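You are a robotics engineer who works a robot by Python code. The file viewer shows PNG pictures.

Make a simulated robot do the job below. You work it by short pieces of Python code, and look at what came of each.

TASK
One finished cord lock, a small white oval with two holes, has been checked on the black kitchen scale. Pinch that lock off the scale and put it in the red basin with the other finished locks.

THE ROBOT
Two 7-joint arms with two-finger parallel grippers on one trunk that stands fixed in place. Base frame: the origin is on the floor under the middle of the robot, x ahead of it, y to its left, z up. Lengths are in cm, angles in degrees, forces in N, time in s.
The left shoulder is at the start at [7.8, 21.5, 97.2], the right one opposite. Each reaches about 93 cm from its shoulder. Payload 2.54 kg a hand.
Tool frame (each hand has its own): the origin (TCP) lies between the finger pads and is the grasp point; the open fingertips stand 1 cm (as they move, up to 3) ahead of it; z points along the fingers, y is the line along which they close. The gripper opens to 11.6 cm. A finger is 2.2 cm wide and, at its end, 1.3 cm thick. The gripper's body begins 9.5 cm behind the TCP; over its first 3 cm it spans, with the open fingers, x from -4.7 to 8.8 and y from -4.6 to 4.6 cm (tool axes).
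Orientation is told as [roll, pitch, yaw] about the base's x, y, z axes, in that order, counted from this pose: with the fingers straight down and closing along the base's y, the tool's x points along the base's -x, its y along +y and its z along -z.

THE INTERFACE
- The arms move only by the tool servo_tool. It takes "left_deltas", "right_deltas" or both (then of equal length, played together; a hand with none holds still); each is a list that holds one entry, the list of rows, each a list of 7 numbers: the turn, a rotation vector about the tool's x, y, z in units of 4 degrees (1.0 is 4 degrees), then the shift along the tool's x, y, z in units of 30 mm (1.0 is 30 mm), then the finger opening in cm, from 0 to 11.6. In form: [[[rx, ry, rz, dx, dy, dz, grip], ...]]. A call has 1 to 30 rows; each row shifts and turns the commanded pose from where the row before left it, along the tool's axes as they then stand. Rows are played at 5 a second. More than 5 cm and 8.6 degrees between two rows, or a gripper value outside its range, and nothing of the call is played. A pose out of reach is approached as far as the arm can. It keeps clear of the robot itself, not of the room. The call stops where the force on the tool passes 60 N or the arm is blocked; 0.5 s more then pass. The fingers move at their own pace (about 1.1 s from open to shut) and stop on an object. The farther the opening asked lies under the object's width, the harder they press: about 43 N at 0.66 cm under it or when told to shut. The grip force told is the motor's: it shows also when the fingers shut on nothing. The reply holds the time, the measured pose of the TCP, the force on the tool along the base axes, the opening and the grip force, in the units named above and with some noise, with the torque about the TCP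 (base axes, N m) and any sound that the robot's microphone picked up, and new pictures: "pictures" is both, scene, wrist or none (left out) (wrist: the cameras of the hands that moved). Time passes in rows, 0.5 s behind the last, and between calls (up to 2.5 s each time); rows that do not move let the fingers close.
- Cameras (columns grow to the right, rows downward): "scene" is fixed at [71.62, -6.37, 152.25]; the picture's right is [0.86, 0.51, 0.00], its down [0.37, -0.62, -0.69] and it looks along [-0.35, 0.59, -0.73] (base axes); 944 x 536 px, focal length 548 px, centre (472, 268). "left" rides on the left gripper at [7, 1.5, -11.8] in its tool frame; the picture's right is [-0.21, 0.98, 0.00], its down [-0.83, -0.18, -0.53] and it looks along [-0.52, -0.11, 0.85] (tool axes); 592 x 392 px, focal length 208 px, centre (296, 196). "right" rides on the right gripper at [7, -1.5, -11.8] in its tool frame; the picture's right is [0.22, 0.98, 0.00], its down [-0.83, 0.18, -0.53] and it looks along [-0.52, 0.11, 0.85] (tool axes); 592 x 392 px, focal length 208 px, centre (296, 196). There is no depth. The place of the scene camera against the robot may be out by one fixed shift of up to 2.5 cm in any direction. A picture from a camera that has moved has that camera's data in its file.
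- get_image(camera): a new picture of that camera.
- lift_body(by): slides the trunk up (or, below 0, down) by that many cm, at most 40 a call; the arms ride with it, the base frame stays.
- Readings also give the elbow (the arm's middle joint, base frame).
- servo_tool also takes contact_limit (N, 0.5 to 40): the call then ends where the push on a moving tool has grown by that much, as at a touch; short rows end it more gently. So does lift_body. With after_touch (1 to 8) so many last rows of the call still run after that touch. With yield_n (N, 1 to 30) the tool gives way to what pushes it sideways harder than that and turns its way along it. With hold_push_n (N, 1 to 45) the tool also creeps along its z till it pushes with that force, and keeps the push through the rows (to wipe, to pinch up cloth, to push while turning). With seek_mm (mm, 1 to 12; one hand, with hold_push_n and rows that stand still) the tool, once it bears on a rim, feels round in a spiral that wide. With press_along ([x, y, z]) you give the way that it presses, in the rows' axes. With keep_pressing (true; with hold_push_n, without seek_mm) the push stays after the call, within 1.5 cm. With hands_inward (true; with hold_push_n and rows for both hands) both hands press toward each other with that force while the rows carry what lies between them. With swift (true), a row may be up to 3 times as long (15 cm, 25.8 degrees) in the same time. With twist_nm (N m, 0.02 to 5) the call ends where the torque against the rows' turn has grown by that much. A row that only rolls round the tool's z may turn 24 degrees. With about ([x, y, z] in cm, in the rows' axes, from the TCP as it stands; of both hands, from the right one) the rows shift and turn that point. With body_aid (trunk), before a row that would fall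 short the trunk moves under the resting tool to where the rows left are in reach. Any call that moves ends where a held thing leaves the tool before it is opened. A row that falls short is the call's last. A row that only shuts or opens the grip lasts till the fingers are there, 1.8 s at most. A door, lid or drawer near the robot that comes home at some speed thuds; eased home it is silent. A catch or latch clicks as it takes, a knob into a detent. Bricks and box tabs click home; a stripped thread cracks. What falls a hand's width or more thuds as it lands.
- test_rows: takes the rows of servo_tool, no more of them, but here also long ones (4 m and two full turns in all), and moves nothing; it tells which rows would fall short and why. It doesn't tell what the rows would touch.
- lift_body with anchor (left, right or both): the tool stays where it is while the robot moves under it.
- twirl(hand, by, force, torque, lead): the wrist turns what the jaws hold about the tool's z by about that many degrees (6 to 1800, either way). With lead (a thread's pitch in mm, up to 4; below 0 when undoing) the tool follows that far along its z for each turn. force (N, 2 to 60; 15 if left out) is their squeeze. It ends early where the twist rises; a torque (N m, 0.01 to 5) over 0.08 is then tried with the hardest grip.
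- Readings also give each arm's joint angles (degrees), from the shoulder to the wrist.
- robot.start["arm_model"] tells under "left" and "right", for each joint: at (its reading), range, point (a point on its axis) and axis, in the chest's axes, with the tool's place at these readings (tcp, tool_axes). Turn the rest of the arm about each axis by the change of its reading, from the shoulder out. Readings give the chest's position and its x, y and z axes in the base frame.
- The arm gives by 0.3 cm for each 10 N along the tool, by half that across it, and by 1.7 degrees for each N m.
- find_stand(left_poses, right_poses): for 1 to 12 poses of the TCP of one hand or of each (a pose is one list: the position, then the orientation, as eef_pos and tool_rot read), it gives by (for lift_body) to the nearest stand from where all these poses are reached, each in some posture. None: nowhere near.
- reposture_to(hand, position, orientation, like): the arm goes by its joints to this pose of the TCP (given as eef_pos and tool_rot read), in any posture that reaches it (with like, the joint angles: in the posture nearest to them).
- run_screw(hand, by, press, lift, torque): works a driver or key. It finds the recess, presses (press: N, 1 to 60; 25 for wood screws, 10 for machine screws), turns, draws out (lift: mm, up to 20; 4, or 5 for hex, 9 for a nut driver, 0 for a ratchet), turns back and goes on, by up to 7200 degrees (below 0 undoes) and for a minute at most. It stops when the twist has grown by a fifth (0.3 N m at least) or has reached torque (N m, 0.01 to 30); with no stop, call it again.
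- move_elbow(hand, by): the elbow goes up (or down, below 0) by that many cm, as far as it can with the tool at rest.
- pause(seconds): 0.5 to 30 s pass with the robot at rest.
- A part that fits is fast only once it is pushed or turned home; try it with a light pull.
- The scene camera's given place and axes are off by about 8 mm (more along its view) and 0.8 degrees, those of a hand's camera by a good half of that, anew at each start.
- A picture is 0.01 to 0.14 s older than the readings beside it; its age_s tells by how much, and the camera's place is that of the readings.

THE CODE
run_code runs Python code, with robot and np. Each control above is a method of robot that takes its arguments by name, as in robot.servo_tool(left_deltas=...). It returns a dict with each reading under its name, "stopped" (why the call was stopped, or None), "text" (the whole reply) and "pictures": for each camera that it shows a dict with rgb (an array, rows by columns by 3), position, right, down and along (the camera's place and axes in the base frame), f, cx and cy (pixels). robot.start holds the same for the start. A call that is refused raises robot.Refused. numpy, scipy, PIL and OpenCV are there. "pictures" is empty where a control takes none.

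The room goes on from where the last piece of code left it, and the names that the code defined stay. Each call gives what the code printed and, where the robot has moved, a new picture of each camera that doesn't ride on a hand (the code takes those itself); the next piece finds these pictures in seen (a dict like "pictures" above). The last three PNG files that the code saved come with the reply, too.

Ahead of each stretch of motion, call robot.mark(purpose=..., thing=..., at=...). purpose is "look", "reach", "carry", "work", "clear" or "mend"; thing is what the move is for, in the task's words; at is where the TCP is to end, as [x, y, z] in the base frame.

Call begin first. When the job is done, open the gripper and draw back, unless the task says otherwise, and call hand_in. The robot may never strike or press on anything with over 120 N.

Request:
begin()

```text
The code runs in /workdir/runs/start0.
clock: 0.0
left_eef_pos: [40.4, 42.4, 106.89]
left_tool_rot: [0.1, 0.0, 0.1]
left_contact_force: [-0.1, -0.1, 0.8]
left_torque: [-0.02, 0.0, 0.0]
left_grip_width: 11.59
left_grip_force: 0.0
left_joint angles: [4.5, 132.5, 13.5, 91.5, 134.3, -103.3, 10.5]
left_elbow: [7.88, 47.15, 121.15]
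right_eef_pos: [40.19, 6.22, 108.87]
right_tool_rot: [0.0, 0.1, 0.1]
right_contact_force: [0.0, 0.8, 0.0]
right_torque: [0.03, -0.01, 0.01]
right_grip_width: 11.59
right_grip_force: 0.1
right_joint angles: [123.1, 7.2, -70.7, 80.6, -58.0, 115.2, -93.5]
right_elbow: [36.87, -24.07, 116.97]
trunk travel left (down, up): [-20.9, 8.0]
chest position: [4.79, 0.02, 97.19]
chest axes: [[1.0, 0.0004, 0.0], [-0.0004, 1.0, 0.0], [0.0, 0.0, 1.0]]
at 0 s; pictures: scene
```

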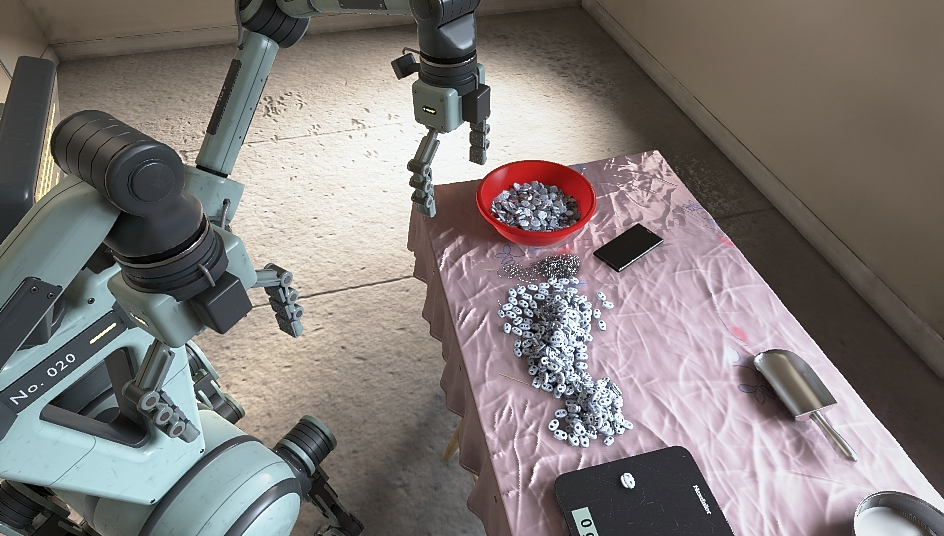

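```python
from PIL import Image
print(robot.start.keys())
P={}
for c in ['scene','left','right']:
    r=robot.get_image(camera=c)
    p=r['pictures'][c]; P[c]=p
    print(c,{k:v for k,v in p.items() if k!='rgb'})
im=Image.fromarray(P['scene']['rgb'])
im.crop((520,400,760,536)).resize((1200,680),Image.BICUBIC).save('a.png')
Image.fromarray(P['left']['rgb']).resize((1184,784),Image.BICUBIC).save('l.png')
Image.fromarray(P['right']['rgb']).resize((1184,784),Image.BICUBIC).save('r.png')
print(robot.start['arm_model'])
```

```text
dict_keys(['stopped', 'text', 'clock', 'left_eef_pos', 'left_tool_rot', 'left_contact_force', 'left_torque', 'left_grip_width', 'left_grip_force', 'left_joint angles', 'left_elbow', 'right_eef_pos', 'right_tool_rot', 'right_contact_force', 'right_torque', 'right_grip_width', 'right_grip_force', 'right_joint angles', 'right_elbow', 'trunk travel left (down, up)', 'chest position', 'chest axes', 'pictures', 'arm_model'])
scene {'position': array([ 71.62,  -6.37, 152.25]), 'right': array([0.8582, 0.5134, 0.    ]), 'down': array([ 0.3726, -0.6229, -0.6879]), 'along': array([-0.3532,  0.5903, -0.7258]), 'f': 548.0, 'cx': 472.0, 'cy': 268.0, 'age_s': 0.083}
left {'position': array([ 33.22,  43.86, 118.66]), 'right': array([2.136e-01, 9.770e-01, 3.000e-04]), 'down': array([ 0.8252, -0.1806,  0.5352]), 'along': array([ 0.523 , -0.1141, -0.8447]), 'f': 207.7, 'cx': 296.0, 'cy': 196.0, 'age_s': 0.051}
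right {'position': array([ 33.21,   4.62, 120.43]), 'right': array([-0.2158,  0.9765,  0.001 ]), 'down': array([0.8248, 0.1817, 0.5355]), 'along': array([ 0.5227,  0.1164, -0.8446]), 'f': 207.7, 'cx': 296.0, 'cy': 196.0, 'age_s': 0.041}
{'left': {'at': [4.53, 132.46, 13.5, 91.54, 134.29, -103.31, 10.52], 'range': [[-66.0, 170.0], [-23.0, 147.0], [-147.0, 147.0], [2.0, 144.0], [-164.0, 164.0], [-115.0, 115.0], [-172.0, 172.0]], 'point': [[3.0, 15.06, 0.0], [3.0, 21.5, 0.0], [2.44, 29.25, 7.07], [3.05, 47.01, 24.05], [13.4, 46.54, 27.92], [35.52, 42.44, 33.24], [35.52, 42.44, 27.74]], 'axis': [[0.0, -1.0, 0.0], [0.9969, 0.0, 0.0789], [0.0533, -0.7377, -0.673], [0.2893, 0.6564, -0.6967], [-0.9568, 0.1774, -0.2303], [-0.1823, -0.9832, 0.0001], [0.0, 0.0001, 1.0]], 'slides': [False, False, False, False, False, False, False], 'tcp': [35.53, 42.44, 9.74], 'tool_axes': [[-1.0, -0.0003, 0.0], [-0.0003, 1.0, -0.0001], [0.0, -0.0001, -1.0]]}, 'right': {'at': [123.15, 7.2, -70.66, 80.57, -58.03, 115.16, -93.51], 'range': [[-66.0, 170.0], [-23.0, 147.0], [-147.0, 147.0], [2.0, 144.0], [-164.0, 164.0], [-115.0, 115.0], [-172.0, 172.0]], 'point': [[3.0, -15.06, 0.0], [3.0, -21.5, 0.0], [11.72, -22.82, 5.7], [31.91, -24.02, 19.67], [34.18, -14.75, 25.27], [35.45, 6.13, 35.12], [35.45, 6.14, 29.62]], 'axis': [[0.0, -1.0, 0.0], [0.5468, 0.0, -0.8373], [0.8306, -0.1254, 0.5425], [-0.5507, -0.3286, 0.7673], [0.0552, 0.9029, 0.4263], [-0.9981, 0.0611, -0.0002], [0.0003, 0.0012, -1.0]], 'slides': [False, False, False, False, False, False, False], 'tcp': [35.46, 6.16, 11.62], 'tool_axes': [[-1.0, -0.0002, -0.0003], [-0.0002, 1.0, 0.0012], [0.0003, 0.0012, -1.0]]}}
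at 0 s; pictures: a.png, l.png, r.png
```

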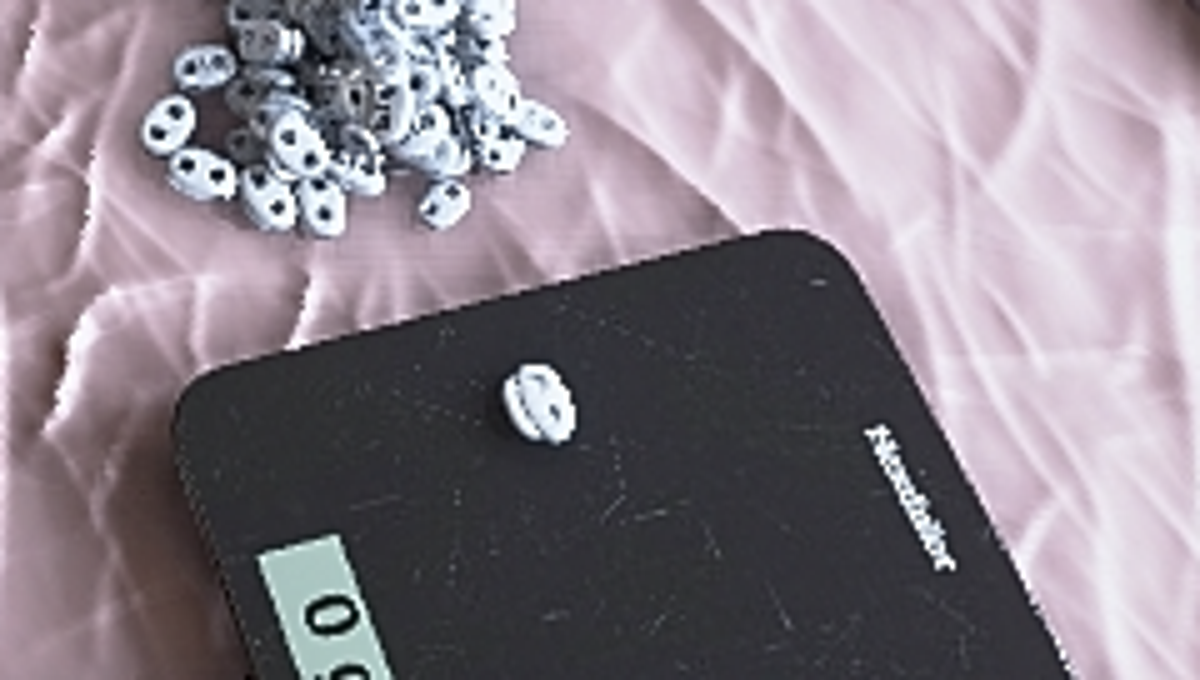

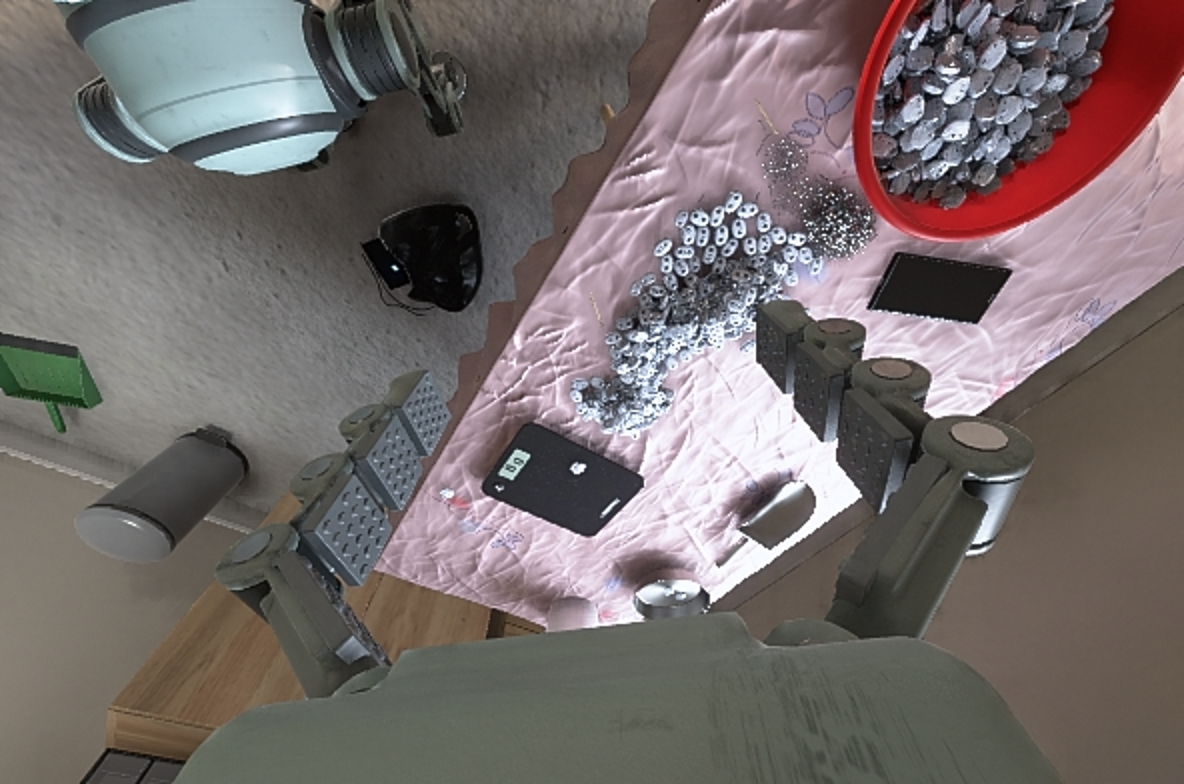

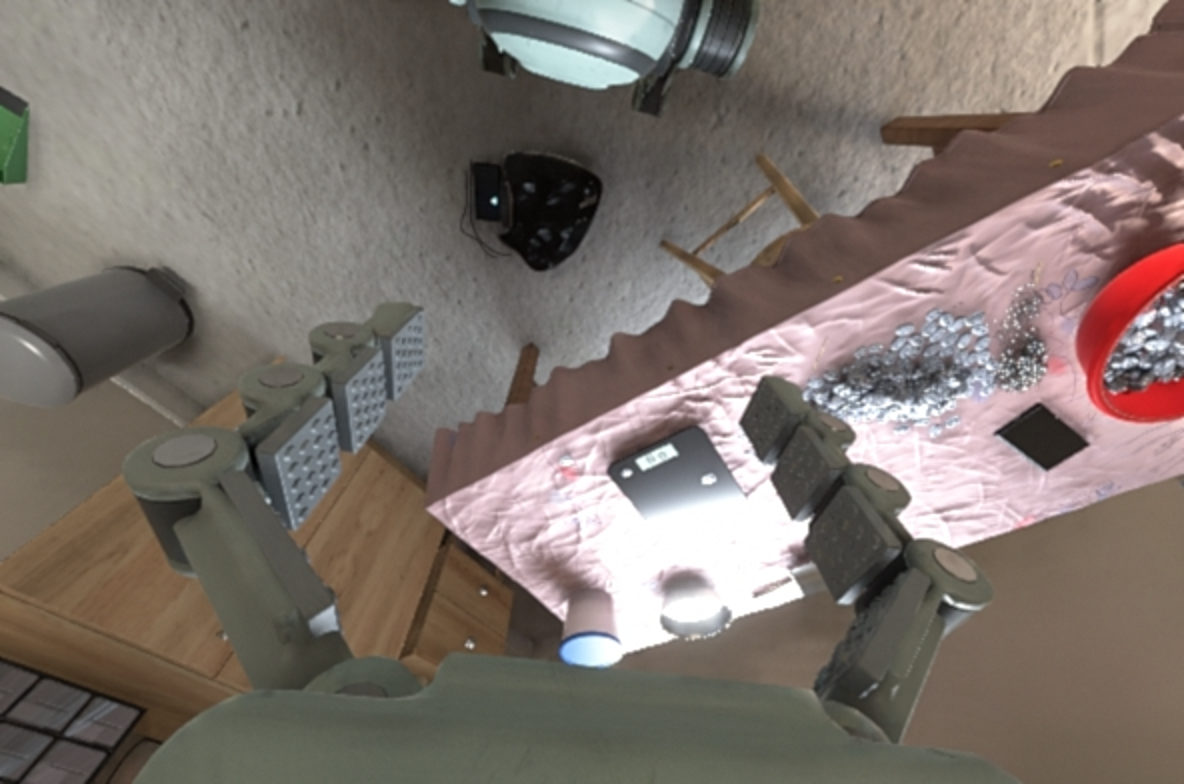

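```python
def ray(p,u,v):
    d=np.array(p['along'])+np.array(p['right'])*(u-p['cx'])/p['f']+np.array(p['down'])*(v-p['cy'])/p['f']
    return np.array(p['position'],float),d/np.linalg.norm(d)
def tri(rs):
    A=np.zeros((3,3));b=np.zeros(3)
    for o,d in rs:
        M=np.eye(3)-np.outer(d,d);A+=M;b+=M@o
    x=np.linalg.solve(A,b)
    return x,[round(float(np.linalg.norm(np.cross(x-o,d))),2) for o,d in rs]
def onz(p,u,v,z):
    o,d=ray(p,u,v);return o+d*(z-o[2])/d[2]
def proj(p,x):
    q=np.array(x)-p['position'];z=q@p['along']
    return np.array([p['cx']+p['f']*(q@p['right'])/z,p['cy']+p['f']*(q@p['down'])/z])
def crop(p,box,s,name):
    im=Image.fromarray(p['rgb']).crop(box);im.resize((im.width*s,im.height*s),Image.BICUBIC).save(name)
rs=[ray(P['scene'],628,480.7),ray(P['left'],288.7,233.7),ray(P['right'],354.5,239.7)]
print(tri(rs),tri(rs[:2]),tri(rs[1:]),tri([rs[0],rs[2]]))
crop(P['scene'],(460,140,680,290),5,'a.png')
crop(P['left'],(230,195,340,280),10,'l.png')
crop(P['right'],(290,200,400,285),10,'r.png')
```

```text
(array([74.4087343 , 32.80663609, 72.80217487]), [0.37, 0.3, 0.27]) (array([74.28996941, 32.93480254, 72.8289655 ]), [0.3, 0.3]) (array([74.52468519, 32.65407508, 72.55164457]), [0.2, 0.2]) (array([74.49473478, 32.80669474, 72.98985754]), [0.28, 0.28])
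at 0 s; pictures: a.png, l.png, r.png
```

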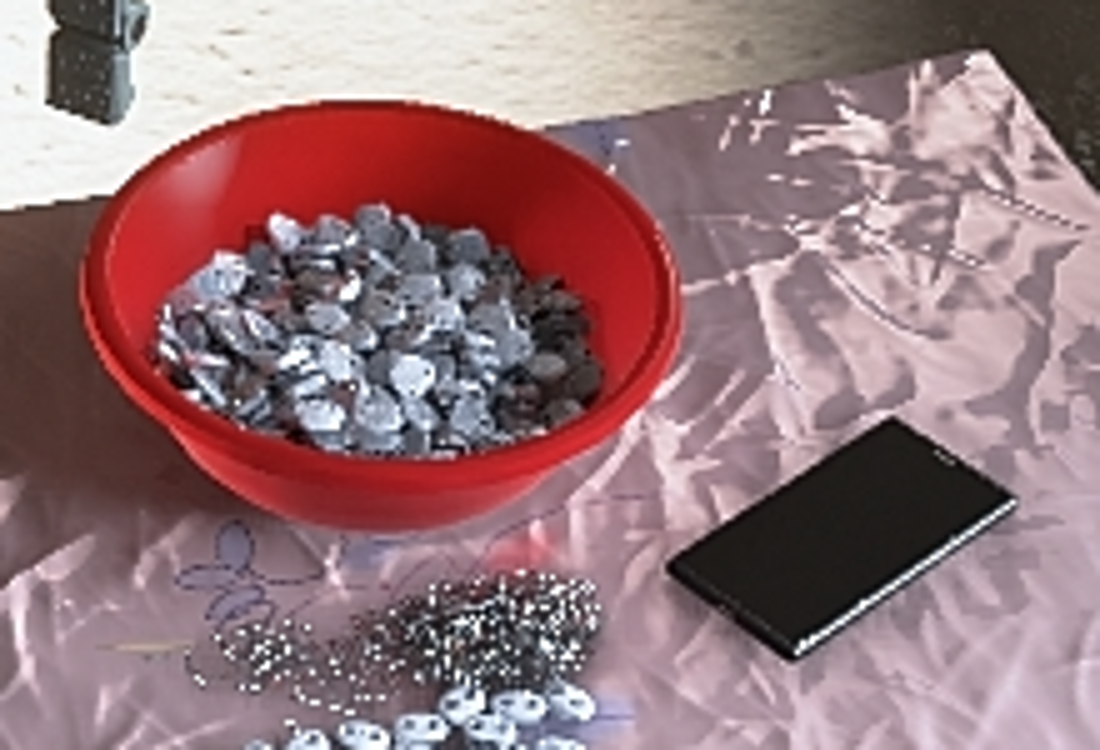

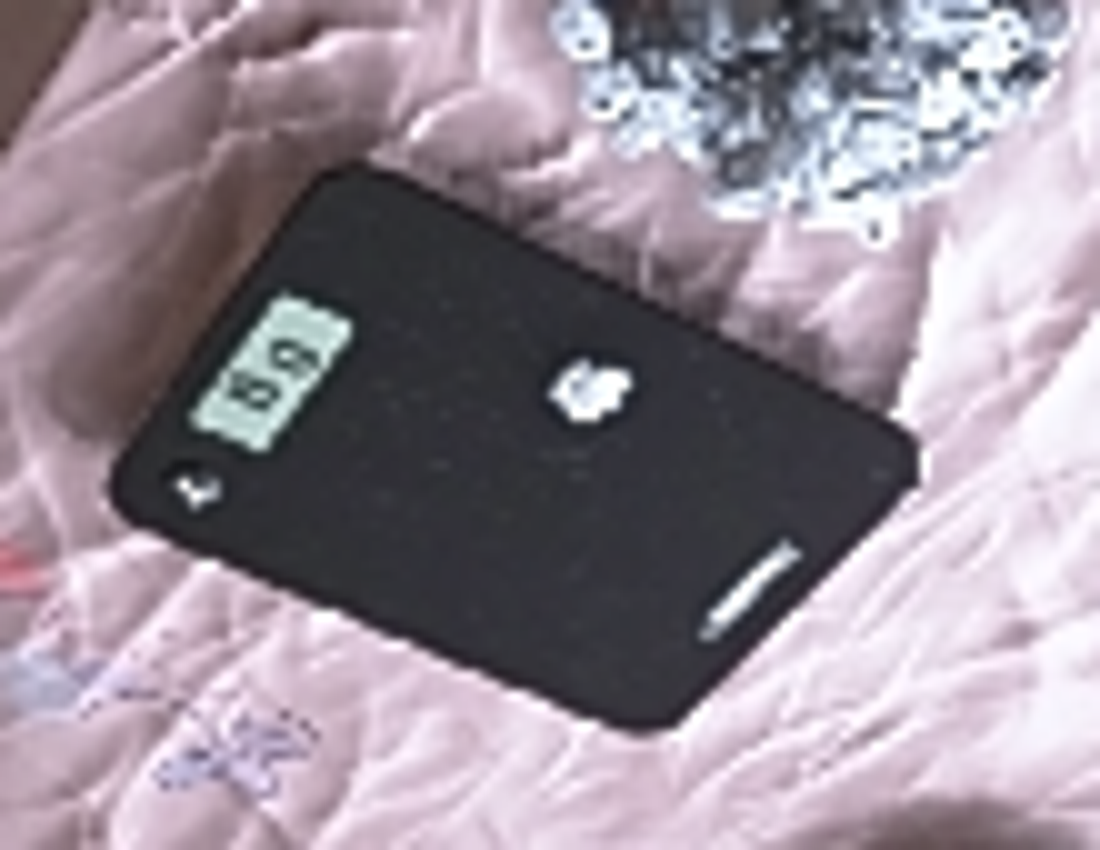

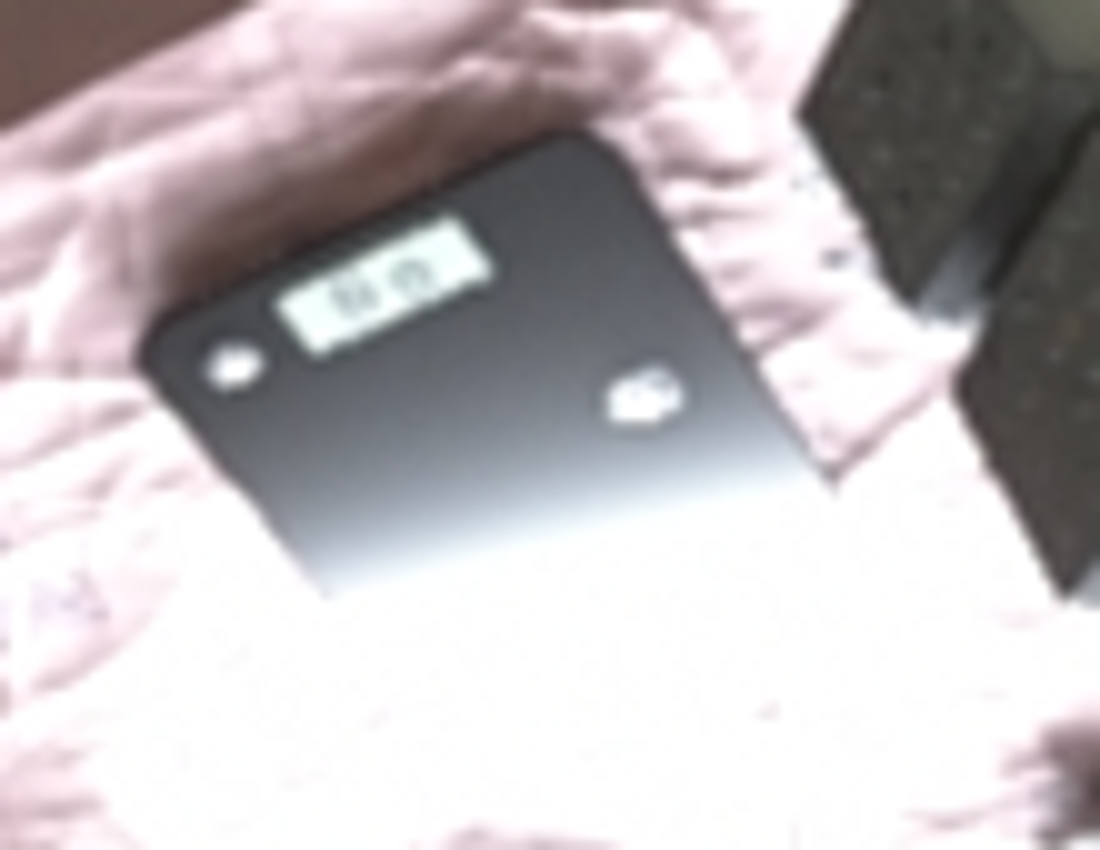

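```python
import cv2
from scipy.optimize import least_squares
S,L,Rr=P['scene'],P['left'],P['right']
# rim outer points
rimS=[(460+x/5,140+y/5) for x,y in [(80,290),(130,188),(230,123),(380,99),(530,127),(640,205),(682,300),(645,385),(530,462),(390,481),(240,453),(130,385)]]
rimL=[(x/2,y/2) for x,y in [(893,0),(862,70),(853,140),(868,205),(915,237),(965,240),(1040,211),(1120,135),(1180,50)]]
rimR=[(x/2,y/2) for x,y in [(1183,272),(1125,312),(1092,365),(1100,408),(1150,422)]]
def res(q):
    out=[]
    for p,pts in ((S,rimS),(L,rimL)):
        for u,v in pts:
            x=onz(p,u,v,q[2]);out.append(np.hypot(x[0]-q[0],x[1]-q[1])-q[3])
    return out
s=least_squares(res,[40,75,80,11]);print(s.x,np.round(s.fun,2))
for u,v in rimR:
    x=onz(Rr,u,v,s.x[2]);print(np.hypot(*(x[:2]-s.x[:2])))
# phone corners
for a,b,c in [((460+668/5,140+568/5),(893/2,251/2),(1040/2,402/2)),((460+793/5,140+655/5),(868/2,309/2),(995/2,434/2)),((460+1017/5,140+498/5),(977/2,322/2),(1046/2,471/2)),((460+891/5,140+418/5),(1012/2,268/2),(1088/2,442/2))]:
    print('phone',tri([ray(S,*a),ray(L,*b),ray(Rr,*c)]))
# display corners
for a,b,c in [((520+258/5,400+555/5),(230+283/10,195+292/10),(290+450/10,200+215/10)),((520+340/5,400+534/5),(230+356/10,195+322/10),(290+497/10,200+275/10))]:
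    print('disp',tri([ray(S,*a),ray(L,*b),ray(Rr,*c)]))
print('logo',tri([ray(S,520+912/5,400+499/5),ray(L,230+75,195+59.2)]))
crop(S,(608,462,648,500),24,'a.png')
# top-down rectification
def rect(p,x0,x1,y0,y1,z,k):
    xs=np.arange(x1,x0,-1/k);ys=np.arange(y1,y0,-1/k)
    X,Y=np.meshgrid(xs,ys,indexing='ij');Q=np.stack([X,Y,np.full_like(X,z)],-1)-p['position']
    zz=Q@p['along'];U=p['cx']+p['f']*(Q@p['right'])/zz;V=p['cy']+p['f']*(Q@p['down'])/zz
    return cv2.remap(p['rgb'],(U-.5).astype('f4'),(V-.5).astype('f4'),cv2.INTER_CUBIC)
Image.fromarray(np.hstack([rect(p,69.4,79.4,27.8,37.8,72.9,50) for p in (S,L)])).save('l.png')
Image.fromarray(np.hstack([rect(p,20,100,10,100,71,7) for p in (S,L)])).save('r.png')
```

```text
[36.85974048 76.29013866 79.99923477 12.09223606] [-0.3  -0.49  0.22  1.03  1.53  1.21  0.95  0.33  0.07 -0.21 -0.36 -0.42
  0.3   0.4   0.29  0.4  -0.01 -0.28 -0.83 -1.99 -1.84]
13.580981329331786
14.668648320487256
14.079811621450792
12.684692850482154
11.06846713747565
phone (array([51.823366  , 74.89073358, 71.14533347]), [0.94, 0.59, 0.38])
phone (array([58.17588657, 72.74737414, 71.32404466]), [0.87, 0.41, 0.49])
phone (array([63.07349426, 86.52587716, 71.02734337]), [0.97, 0.59, 0.41])
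phone (array([56.79417874, 88.90369815, 70.71105057]), [1.06, 0.56, 0.54])
disp (array([69.16417358, 24.85582697, 72.3269499 ]), [0.34, 0.13, 0.35])
disp (array([70.84517347, 26.67814506, 72.42631022]), [0.22, 0.31, 0.24])
logo (array([84.39008801, 35.92191551, 72.41521828]), [0.33, 0.33])
at 0 s; pictures: a.png, l.png, r.png
```

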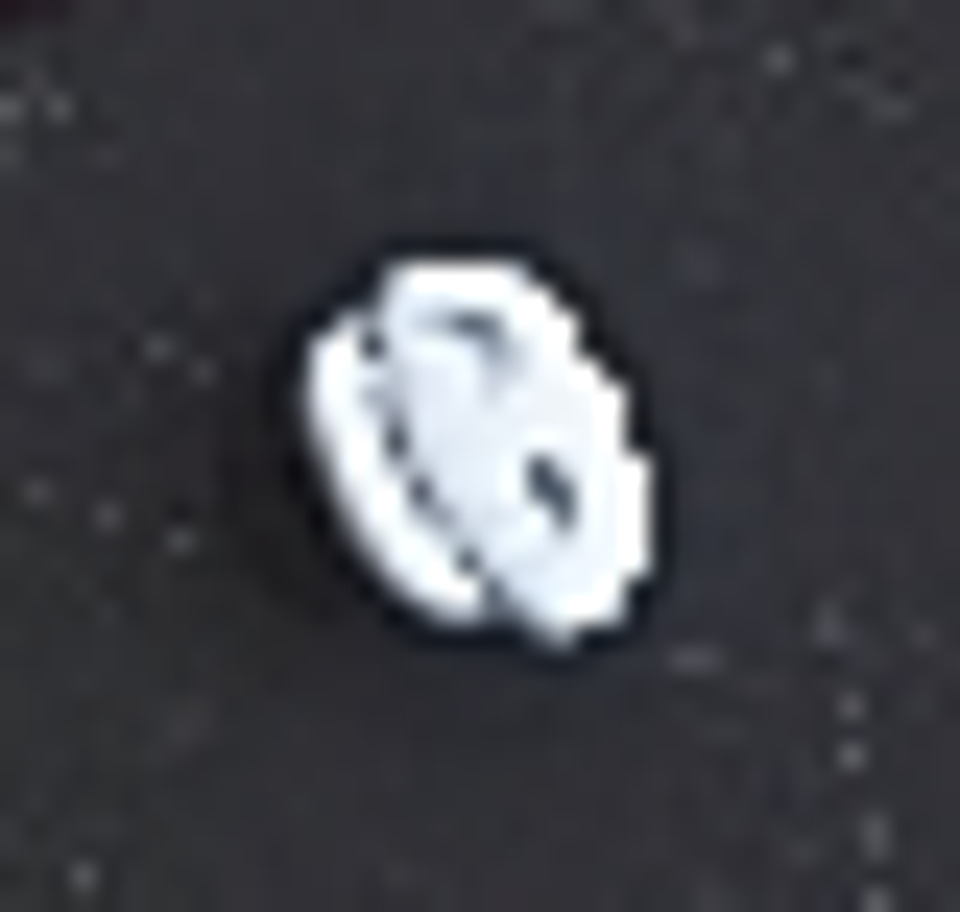

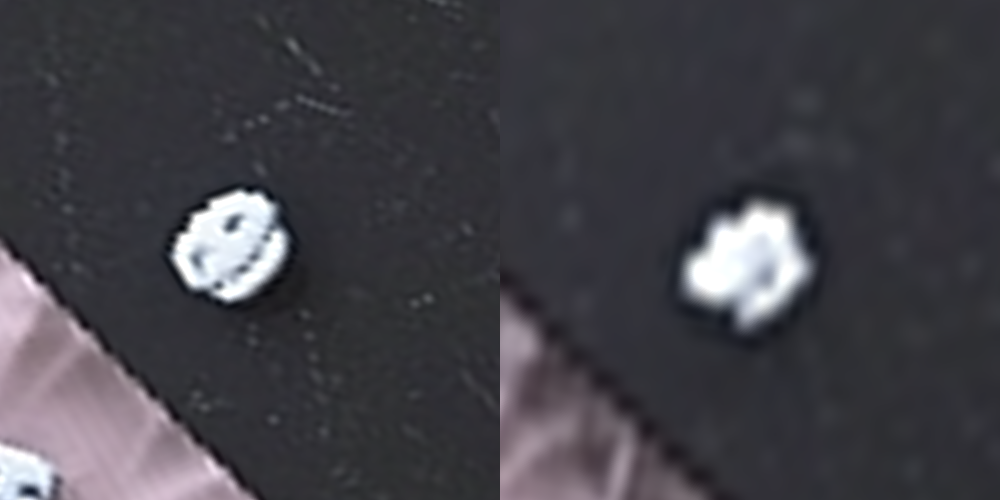

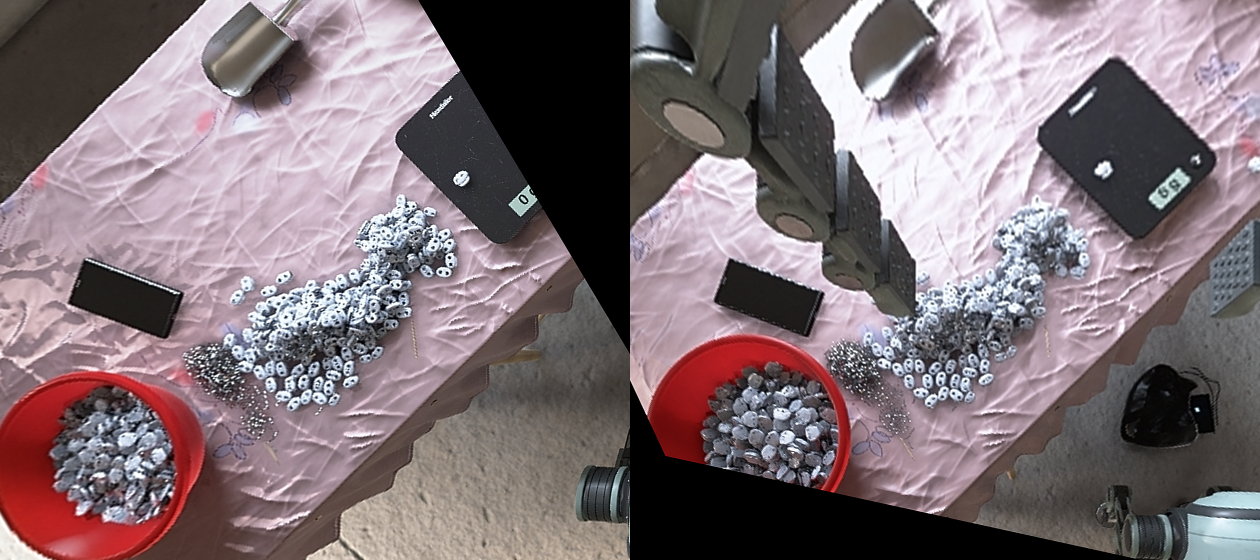

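```python
from scipy.spatial.transform import Rotation as Ro, Slerp
R0=np.diag([-1.,1,-1])
def Rm(rpy): return Ro.from_euler('xyz',rpy,degrees=True).as_matrix()@R0
def rows_from(p0,Ra,poses):
    rows=[];p=np.array(p0,float);R=Ra
    for q,Rq,g in poses:
        rv=Ro.from_matrix(R.T@Rq).as_rotvec(degrees=True)/4
        d=R.T@(np.array(q)-p)/3
        rows.append([*map(float,rv),*map(float,d),float(g)]);p=np.array(q,float);R=Rq
    return rows
st=robot.start
p0=np.array(st['left_eef_pos']);Ra=Rm(st['left_tool_rot'])
for rpy in ([0,0,-45],[0,-10,-45]):
    poses=[([74.4,32.8,84],Rm(rpy),4),([74.4,32.8,74.5],Rm(rpy),4),([72,35,88],Rm(rpy),4),([37,77,90],Rm([0,0,0]),4),([37,77,80],Rm([0,0,0]),4)]
    print(robot.test_rows(left_deltas=[rows_from(p0,Ra,poses)])['text'])
print(robot.find_stand(left_poses=[[74.4,32.8,84,0,0,-45],[74.4,32.8,74.5,0,0,-45],[37,77,80,0,0,0]])['text'])
for name,p,pts in (('S',S,rimS),('L',L,rimL)):
  for z in (78,80,82):
    X=np.array([onz(p,u,v,z) for u,v in pts])
    s=least_squares(lambda q:np.hypot(X[:,0]-q[0],X[:,1]-q[1])-q[2],[37,77,12]);print(name,z,s.x.round(1),np.abs(s.fun).max().round(2))
```

```text
left hand would fall short: row 1, 2, 3 (row 1: joint 1, 2 at its end (1 is at the shoulder); short by 5.8 cm and 6.0 degrees; another posture of the arm reaches the last pose; with body_aid the robot looks for a place from which the rows are in reach)
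left hand would fall short: row 1, 2, 3 (row 1: joint 1, 2 at its end (1 is at the shoulder); short by 2.0 cm and 2.0 degrees; another posture of the arm reaches the last pose; with body_aid the robot looks for a place from which the rows are in reach)
by: None
S 78 [36.3 79.4 12.7] 0.45
S 80 [37.2 77.1 12.4] 0.44
S 82 [38.2 74.8 12. ] 0.43
L 78 [37.3 76.7 11.9] 0.36
L 80 [37.1 75.1 11.4] 0.34
L 82 [36.9 73.5 10.8] 0.32
at 0 s; pictures: scene
```

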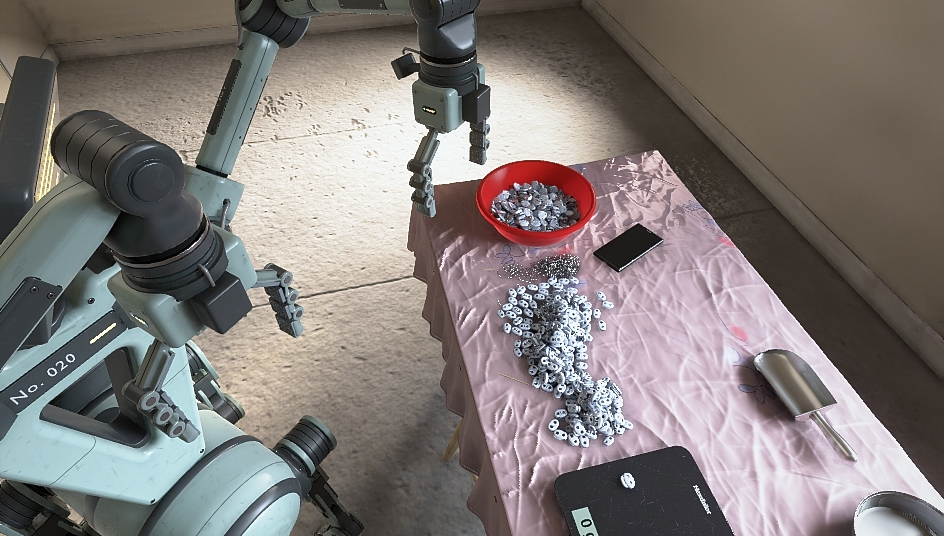

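```python
AM=st['arm_model']['left']
def fk(q,chest=np.array(st['chest position'])):
    T=np.eye(4);pts=[]
    for i in range(7):
        a=np.array(AM['axis'][i]);a/=np.linalg.norm(a);pt=np.array(AM['point'][i])
        pts.append(T[:3,:3]@pt+T[:3,3]+chest)
        Ri=Ro.from_rotvec(a*np.radians(q[i]-AM['at'][i])).as_matrix()
        Ti=np.eye(4);Ti[:3,:3]=Ri;Ti[:3,3]=pt-Ri@pt;T=T@Ti
    return T[:3,:3]@np.array(AM['tcp'])+T[:3,3]+chest,T[:3,:3]@np.array(AM['tool_axes']).T,pts
rg=np.array(AM['range'])
def ik(p,R,q0):
    def f(q):
        a,b,_=fk(q);return np.r_[a-p,Ro.from_matrix(b@R.T).as_rotvec()*30,(q-q0)*0.0005]
    s=least_squares(f,np.clip(q0,rg[:,0]+.1,rg[:,1]-.1),bounds=(rg[:,0],rg[:,1]));return s.x.round(0),np.linalg.norm(s.fun[:6]).round(2)
q0=np.array(AM['at'])
for j4 in (2,10,20,30,40):
    q=q0.copy();q[3]=j4;_,_,pts=fk(q);print(j4,np.linalg.norm(pts[5]-pts[1]).round(1))
for rpy in ([0,0,-45],[0,-5,-45],[0,-10,-45],[0,-15,-45],[0,-20,-45],[4,-10,-45],[4,-15,-45]):
    print(rpy,ik(np.array([74.4,32.8,75]),Rm(rpy),q0),ik(np.array([74.4,32.8,75]),Rm(rpy),np.array([100,20,-120,40,100,-90,0.])))
    print('  ',robot.find_stand(left_poses=[[74.4,32.8,75,*rpy]])['text'])
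    R=Rm(rpy);g=np.array([74.4,32.8,75])
    poses=[(g-R[:,2]*8+[-1.5,1.5,0],R,4),(g,R,4),(g+[-3,3,8],R,4),([37,77,90],Rm([0,0,0]),4),([37,77,80],Rm([0,0,0]),4)]
    print('  ',robot.test_rows(left_deltas=[rows_from(p0,Ra,poses)])['text'])
```

```text
2 69.1
10 69.1
20 68.6
30 67.7
40 66.2
[0, 0, -45] (array([-66., 147.,  42.,  60., 126., -68., -32.]), np.float64(4.95)) (array([  96.,   24., -110.,   31.,  108.,  -86.,  -40.]), np.float64(0.0))
   by: None
   left hand would fall short: row 1, 2, 3 (row 1: joint 1, 2 at its end (1 is at the shoulder); short by 3.9 cm and 4.0 degrees; another posture of the arm reaches the last pose; with body_aid the robot looks for a place from which the rows are in reach)
[0, -5, -45] (array([-66., 147.,  40.,  59., 130., -64., -35.]), np.float64(3.71)) (array([  97.,   29., -108.,   39.,  109.,  -82.,  -37.]), np.float64(0.0))
   by: None
   left hand would fall short: row 1, 2, 3 (row 1: joint 1, 2 at its end (1 is at the shoulder); short by 1.3 cm and 1.0 degrees; another posture of the arm reaches the last pose; with body_aid the robot looks for a place from which the rows are in reach)
[0, -10, -45] (array([-66., 147.,  38.,  58., 135., -61., -38.]), np.float64(2.54)) (array([  97.,   34., -107.,   45.,  109.,  -77.,  -36.]), np.float64(0.0))
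   by: 0.0
   left hand would fall short: row 2, 3 (row 2: joint 1, 2 at its end (1 is at the shoulder); short by 5.5 cm and 0.0 degrees; another posture of the arm reaches the last pose; with body_aid the robot looks for a place from which the rows are in reach)
[0, -15, -45] (array([-66., 147.,  36.,  57., 142., -58., -43.]), np.float64(1.45)) (array([  97.,   38., -105.,   50.,  110.,  -73.,  -36.]), np.float64(0.0))
   by: 0.0
   left hand would fall short: row 2 (row 2: joint 1, 2 at its end (1 is at the shoulder); short by 2.3 cm and 0.0 degrees; another posture of the arm reaches the last pose; with body_aid the robot looks for a place from which the rows are in reach)
[0, -20, -45] (array([-66., 147.,  33.,  56., 149., -54., -48.]), np.float64(0.46)) (array([  96.,   42., -103.,   54.,  111.,  -69.,  -36.]), np.float64(0.0))
   by: 0.0
   left hand would fall short: row 2 (row 2: joint 1, 2 at its end (1 is at the shoulder); short by 0.4 cm and 0.0 degrees; another posture of the arm reaches the last pose; with body_aid the robot looks for a place from which the rows are in reach)
[4, -10, -45] (array([-66., 147.,  39.,  60., 130., -59., -35.]), np.float64(1.78)) (array([  99.,   36., -109.,   51.,  106.,  -74.,  -31.]), np.float64(0.0))
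   by: 0.0
   left hand would fall short: row 2 (row 2: joint 1, 2 at its end (1 is at the shoulder); short by 3.3 cm and 0.0 degrees; another posture of the arm reaches the last pose; with body_aid the robot looks for a place from which the rows are in reach)
[4, -15, -45] (array([-66., 147.,  37.,  59., 136., -55., -38.]), np.float64(0.65)) (array([  98.,   40., -107.,   56.,  106.,  -69.,  -31.]), np.float64(0.0))
   by: 0.0
   left hand would fall short: row 2 (row 2: joint 1, 2 at its end (1 is at the shoulder); short by 0.8 cm and 0.0 degrees; another posture of the arm reaches the last pose; with body_aid the robot looks for a place from which the rows are in reach)
at 0 s; pictures: scene
```

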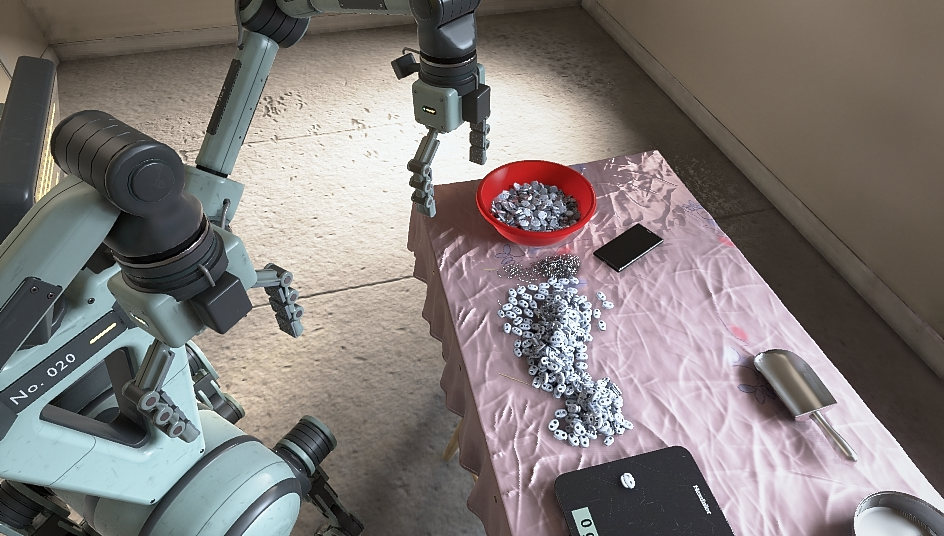

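```python
hov=np.array([71.5,34.0,84.]);hr=[0,-8,-45]
print(robot.find_stand(left_poses=[[*hov,*hr]])['text'])
for l in (6,7,8,9):print(l,robot.find_stand(left_poses=[[74.4,32.8,75,0,-l,-45]])['text'])
def ik3(p,R,q0,j3):
    def f(q):
        a,b,_=fk(q);return np.r_[a-p,Ro.from_matrix(b@R.T).as_rotvec()*30,(q[2]-j3)*.1]
    s=least_squares(f,q0,bounds=(rg[:,0],rg[:,1]));return s.x,np.linalg.norm(s.fun[:6]).round(2)
C={}
for j3 in (-140,-120,-100,-80,-60,-40,-20,0,20):
    q,e=ik3(hov,Rm(hr),np.array([100,30,j3,45,-j3,-80,-36.]),j3);C[j3]=q
    path=np.array([fk(q0+(q-q0)*t)[0] for t in np.linspace(0,1,21)])
    tilt=max(np.degrees(np.arccos(-fk(q0+(q-q0)*t)[1][2,2].clip(-1,1))) for t in np.linspace(0,1,21))
    d=(hov-p0)/np.linalg.norm(hov-p0)
    print(j3,q.round(0),e,'elbow',fk(q)[2][3].round(0),'dev',np.linalg.norm(np.cross(path-p0,d),axis=1).max().round(1),'len',np.linalg.norm(np.diff(path,axis=0),axis=1).sum().round(1),'mid',path[10].round(0),'zmin',path[:,2].min().round(1),'tilt',round(tilt))
```

```text
by: 0.0
6 by: None
7 by: None
8 by: None
9 by: 0.0
-140 [ 119.   31. -140.   51.  136.  -76.  -40.] 0.0 elbow [ 35.  38. 111.] dev 21.2 len 74.6 mid [50. 47. 78.] zmin 73.0 tilt 49
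-120 [ 112.   36. -120.   51.  119.  -82.  -35.] 0.0 elbow [ 35.  41. 107.] dev 21.9 len 71.8 mid [49. 51. 80.] zmin 75.0 tilt 42
-100 [ 104.   38. -100.   51.  104.  -89.  -32.] 0.0 elbow [ 36.  42. 104.] dev 22.7 len 70.8 mid [48. 55. 82.] zmin 76.6 tilt 35
-80 [ 95.  38. -80.  51.  89. -96. -32.] 0.0 elbow [ 36.  42. 100.] dev 23.2 len 70.8 mid [47. 57. 84.] zmin 77.8 tilt 30
-60 [  87.   36.  -60.   51.   74. -103.  -33.] 0.0 elbow [37. 41. 96.] dev 23.9 len 71.4 mid [47. 59. 85.] zmin 78.7 tilt 26
-40 [  80.   31.  -40.   51.   57. -110.  -36.] 0.0 elbow [38. 38. 93.] dev 24.7 len 72.7 mid [47. 61. 87.] zmin 79.3 tilt 23
-20 [  76.   25.  -23.   51.   40. -115.  -41.] 0.23 elbow [39. 36. 91.] dev 25.8 len 74.9 mid [47. 62. 87.] zmin 79.5 tilt 21
0 [  76.   19.  -11.   45.   25. -115.  -48.] 1.55 elbow [41. 33. 91.] dev 27.9 len 79.7 mid [48. 65. 88.] zmin 79.2 tilt 23
20 [  80.    2.   31.   45.  -27. -115.  -68.] 1.46 elbow [42. 24. 93.] dev 33.8 len 92.7 mid [48. 72. 92.] zmin 79.2 tilt 32
at 0 s; pictures: scene
```

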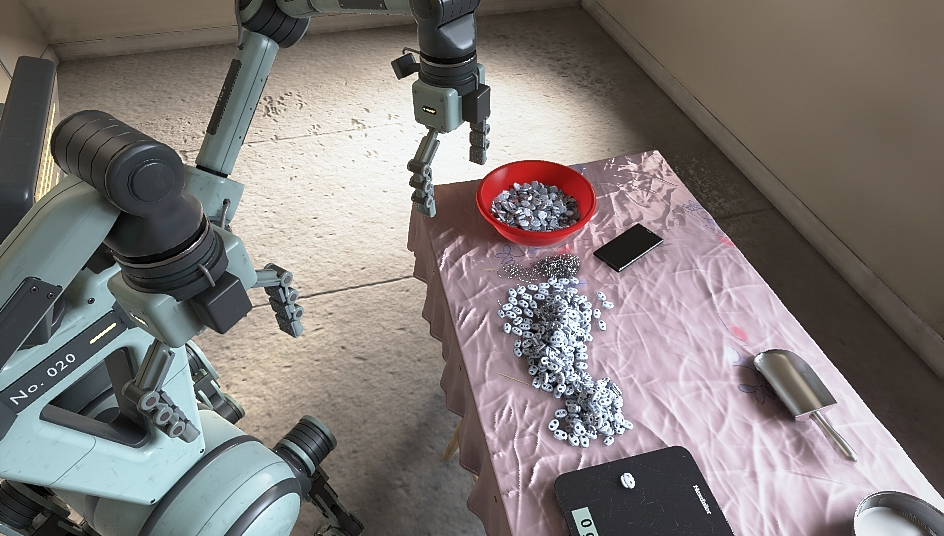

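```python
for hov in ([70,34.5,90],[68,35,94],[64,36,96],[60,37,98],[55,38,100]):
  hov=np.array(hov,float)
  for j3 in (-110,-90,-70):
    q,e=ik3(hov,Rm(hr),np.array([100,30,j3,45,-j3,-80,-36.]),j3)
    path=np.array([fk(q0+(q-q0)*t)[0] for t in np.linspace(0,1,21)])
    tilt=max(np.degrees(np.arccos(-fk(q0+(q-q0)*t)[1][2,2].clip(-1,1))) for t in np.linspace(0,1,21))
    d=(hov-p0)/np.linalg.norm(hov-p0)
    print(hov,q.round(0),e,'elbow',fk(q)[2][3].round(0),'dev',np.linalg.norm(np.cross(path-p0,d),axis=1).max().round(1),'len',np.linalg.norm(np.diff(path,axis=0),axis=1).sum().round(1),'mid',path[10].round(0),'zmin',path[:,2].min().round(1),'tilt',round(tilt))
```

```text
[70.  34.5 90. ] [ 114.   38. -110.   52.  112.  -91.  -33.] 0.0 elbow [ 34.  42. 108.] dev 22.3 len 69.1 mid [48. 53. 83.] zmin 79.6 tilt 39
[70.  34.5 90. ] [105.  39. -90.  52.  98. -98. -31.] 0.0 elbow [ 35.  42. 105.] dev 22.7 len 68.4 mid [47. 55. 85.] zmin 81.0 tilt 34
[70.  34.5 90. ] [  96.   38.  -70.   52.   83. -105.  -31.] 0.0 elbow [ 36.  42. 101.] dev 23.2 len 68.6 mid [47. 58. 87.] zmin 82.2 tilt 29
[68. 35. 94.] [ 118.   40. -110.   54.  112.  -95.  -32.] 0.0 elbow [ 33.  43. 110.] dev 21.8 len 66.6 mid [47. 53. 85.] zmin 82.4 tilt 39
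[68. 35. 94.] [ 109.   41.  -90.   54.   99. -102.  -30.] 0.0 elbow [ 34.  43. 106.] dev 22.1 len 65.8 mid [46. 55. 87.] zmin 83.9 tilt 34
[68. 35. 94.] [ 100.   40.  -70.   54.   85. -109.  -30.] 0.0 elbow [ 35.  43. 103.] dev 22.5 len 65.7 mid [46. 57. 88.] zmin 84.9 tilt 29
[64. 36. 96.] [ 123.   46. -110.   64.  112.  -97.  -28.] 0.0 elbow [ 30.  46. 111.] dev 20.1 len 60.6 mid [46. 52. 87.] zmin 85.3 tilt 37
[64. 36. 96.] [ 112.   48.  -90.   64.  100. -104.  -26.] 0.0 elbow [ 31.  46. 107.] dev 20.3 len 59.5 mid [44. 54. 89.] zmin 86.6 tilt 32
[64. 36. 96.] [ 102.   46.  -70.   64.   89. -112.  -26.] 0.0 elbow [ 33.  46. 103.] dev 20.5 len 59.1 mid [44. 56. 90.] zmin 87.6 tilt 27
[60. 37. 98.] [ 128.   52. -110.   72.  112. -100.  -25.] 0.0 elbow [ 26.  48. 111.] dev 18.8 len 55.5 mid [44. 52. 89.] zmin 87.8 tilt 35
[60. 37. 98.] [ 116.   53.  -90.   72.  102. -107.  -23.] 0.0 elbow [ 28.  48. 107.] dev 18.8 len 54.1 mid [43. 54. 91.] zmin 88.9 tilt 30
[60. 37. 98.] [ 104.   52.  -70.   72.   92. -115.  -22.] 0.0 elbow [ 30.  48. 103.] dev 18.8 len 53.3 mid [42. 55. 92.] zmin 90.0 tilt 26
[ 55.  38. 100.] [ 134.   58. -110.   81.  112. -104.  -22.] 0.0 elbow [ 23.  50. 110.] dev 17.4 len 50.0 mid [41. 51. 91.] zmin 90.2 tilt 33
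[ 55.  38. 100.] [ 120.   60.  -90.   81.  105. -110.  -20.] 0.0 elbow [ 25.  51. 107.] dev 17.1 len 48.2 mid [40. 53. 93.] zmin 91.4 tilt 28
[ 55.  38. 100.] [ 110.   59.  -75.   81.   99. -115.  -18.] 0.3 elbow [ 26.  51. 104.] dev 16.9 len 47.0 mid [40. 53. 94.] zmin 92.1 tilt 25
at 0 s; pictures: none, as the robot has not moved
```

```python
hov=np.array([59,37.,93]);hr=[0,-8,-45]
q,e=ik3(hov,Rm(hr),np.array([100,30,-85,45,85,-80,-36.]),-85);print(q.round(0),e)
robot.mark(purpose='reach',thing='finished cord lock on the scale',at=hov.tolist())
r=robot.reposture_to(hand='left',position=hov.tolist(),orientation=hr,like=q.tolist())
print(r['text'])
L1=robot.get_image(camera='left')['pictures']['left']
Image.fromarray(L1['rgb']).resize((1184,784),Image.BICUBIC).save('l.png')
u,v=proj(L1,[74.4,32.8,72.8]);print(u,v);u=int(u);v=int(v)
crop(L1,(u-25,v-20,u+25,v+20),20,'a.png')
```

```text
[ 108.   58.  -85.   80.   99. -104.  -20.] 0.0
clock: 4.1
left_eef_pos: [59.1, 36.98, 92.94]
left_tool_rot: [0.0, -8.0, -45.0]
left_contact_force: [-0.4, 0.2, -0.3]
left_torque: [-0.03, -0.03, -0.01]
left_grip_width: 11.59
left_grip_force: 0.0
left_joint angles: [105.0, 57.8, -80.6, 80.0, 97.4, -105.7, -20.3]
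left_elbow: [27.2, 50.21, 102.65]
right_eef_pos: [40.19, 6.23, 108.88]
right_tool_rot: [0.0, 0.1, 0.1]
right_contact_force: [-0.8, 0.9, 0.1]
right_torque: [0.0, -0.05, 0.0]
right_grip_width: 11.59
right_grip_force: 0.1
right_joint angles: [123.3, 7.2, -70.7, 80.4, -58.0, 115.2, -93.6]
right_elbow: [36.87, -24.07, 116.97]
trunk travel left (down, up): [-20.9, 8.0]
chest position: [4.81, 0.03, 97.13]
chest axes: [[1.0, 0.0, 0.0], [0.0, 1.0, 0.0], [0.0, 0.0, 1.0]]
352.7345865176404 172.12205306597812
at 4 s; pictures: scene, l.png, a.png
```

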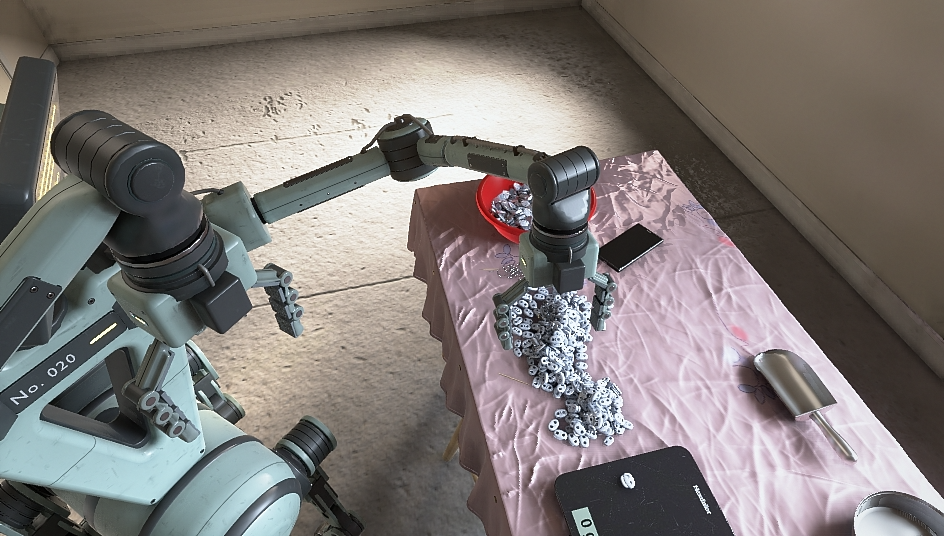

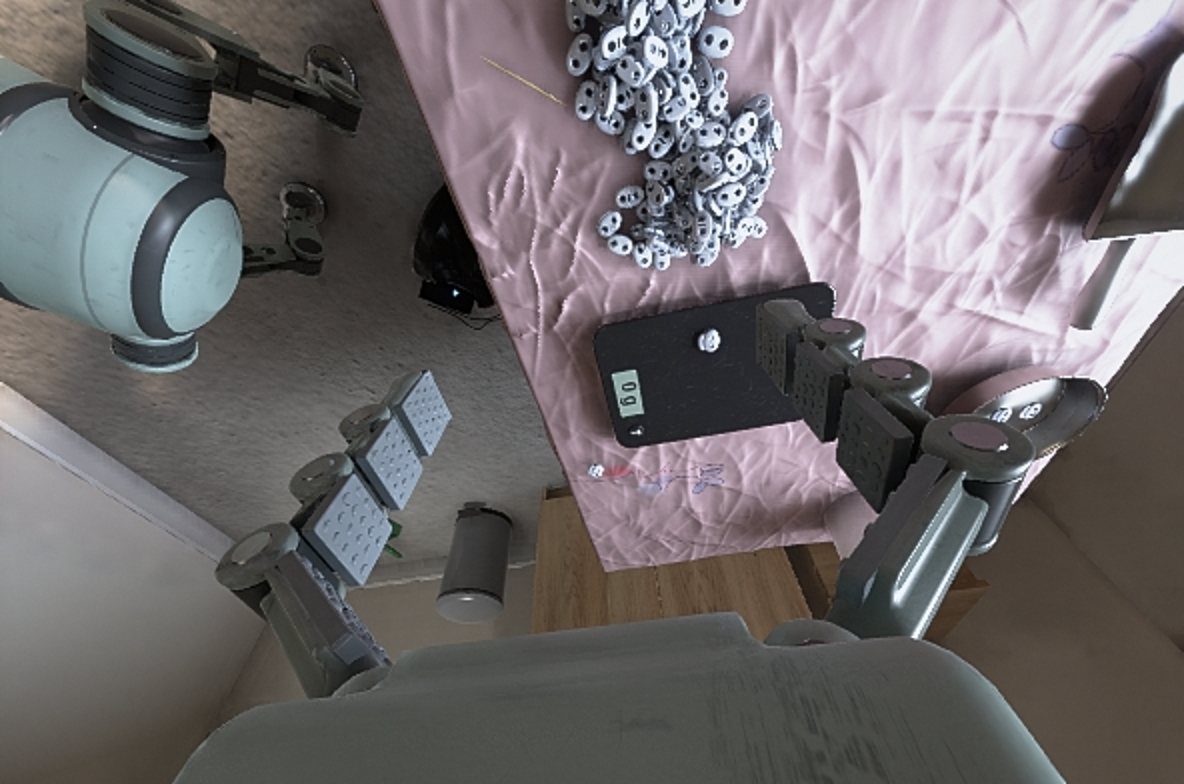

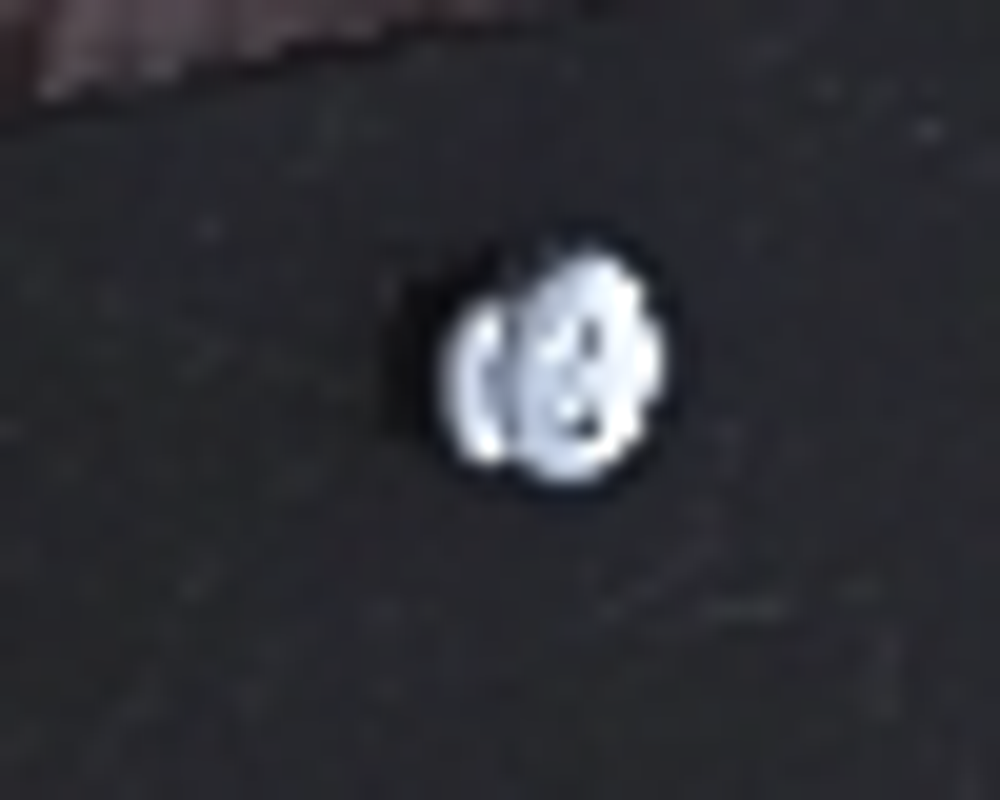

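```python
uv1=(u-25+555/20,v-20+372/20)
rs1=rs+[ray(L1,*uv1)]
print(tri(rs1),tri([rs[1],rs1[3]]),onz(L1,*uv1,72.8))
p1=np.array(r['left_eef_pos']);R1=Rm(r['left_tool_rot'])
for l in (0,3,5,8):
    R=Rm([0,-l,-45]);g=np.array([74.4,33,74.5])
    poses=[(g+[0,0,5],R,4),(g,R,4),(g+[-2,2,8],R,4),([37,77,88],Rm([0,0,0]),4),([37,77,79],Rm([0,0,0]),4)]
    print(l,robot.test_rows(left_deltas=[rows_from(p1,R1,poses)])['text'])
```

```text
(array([74.52831895, 32.93599324, 72.63085507]), [0.33, 0.37, 0.31, 0.24]) (array([76.38524294, 32.16718033, 70.0616351 ]), [0.1, 0.1]) [74.48948118 33.22979273 72.8       ]
0 every row is in reach
3 every row is in reach
5 every row is in reach
8 every row is in reach
at 4 s; pictures: scene
```

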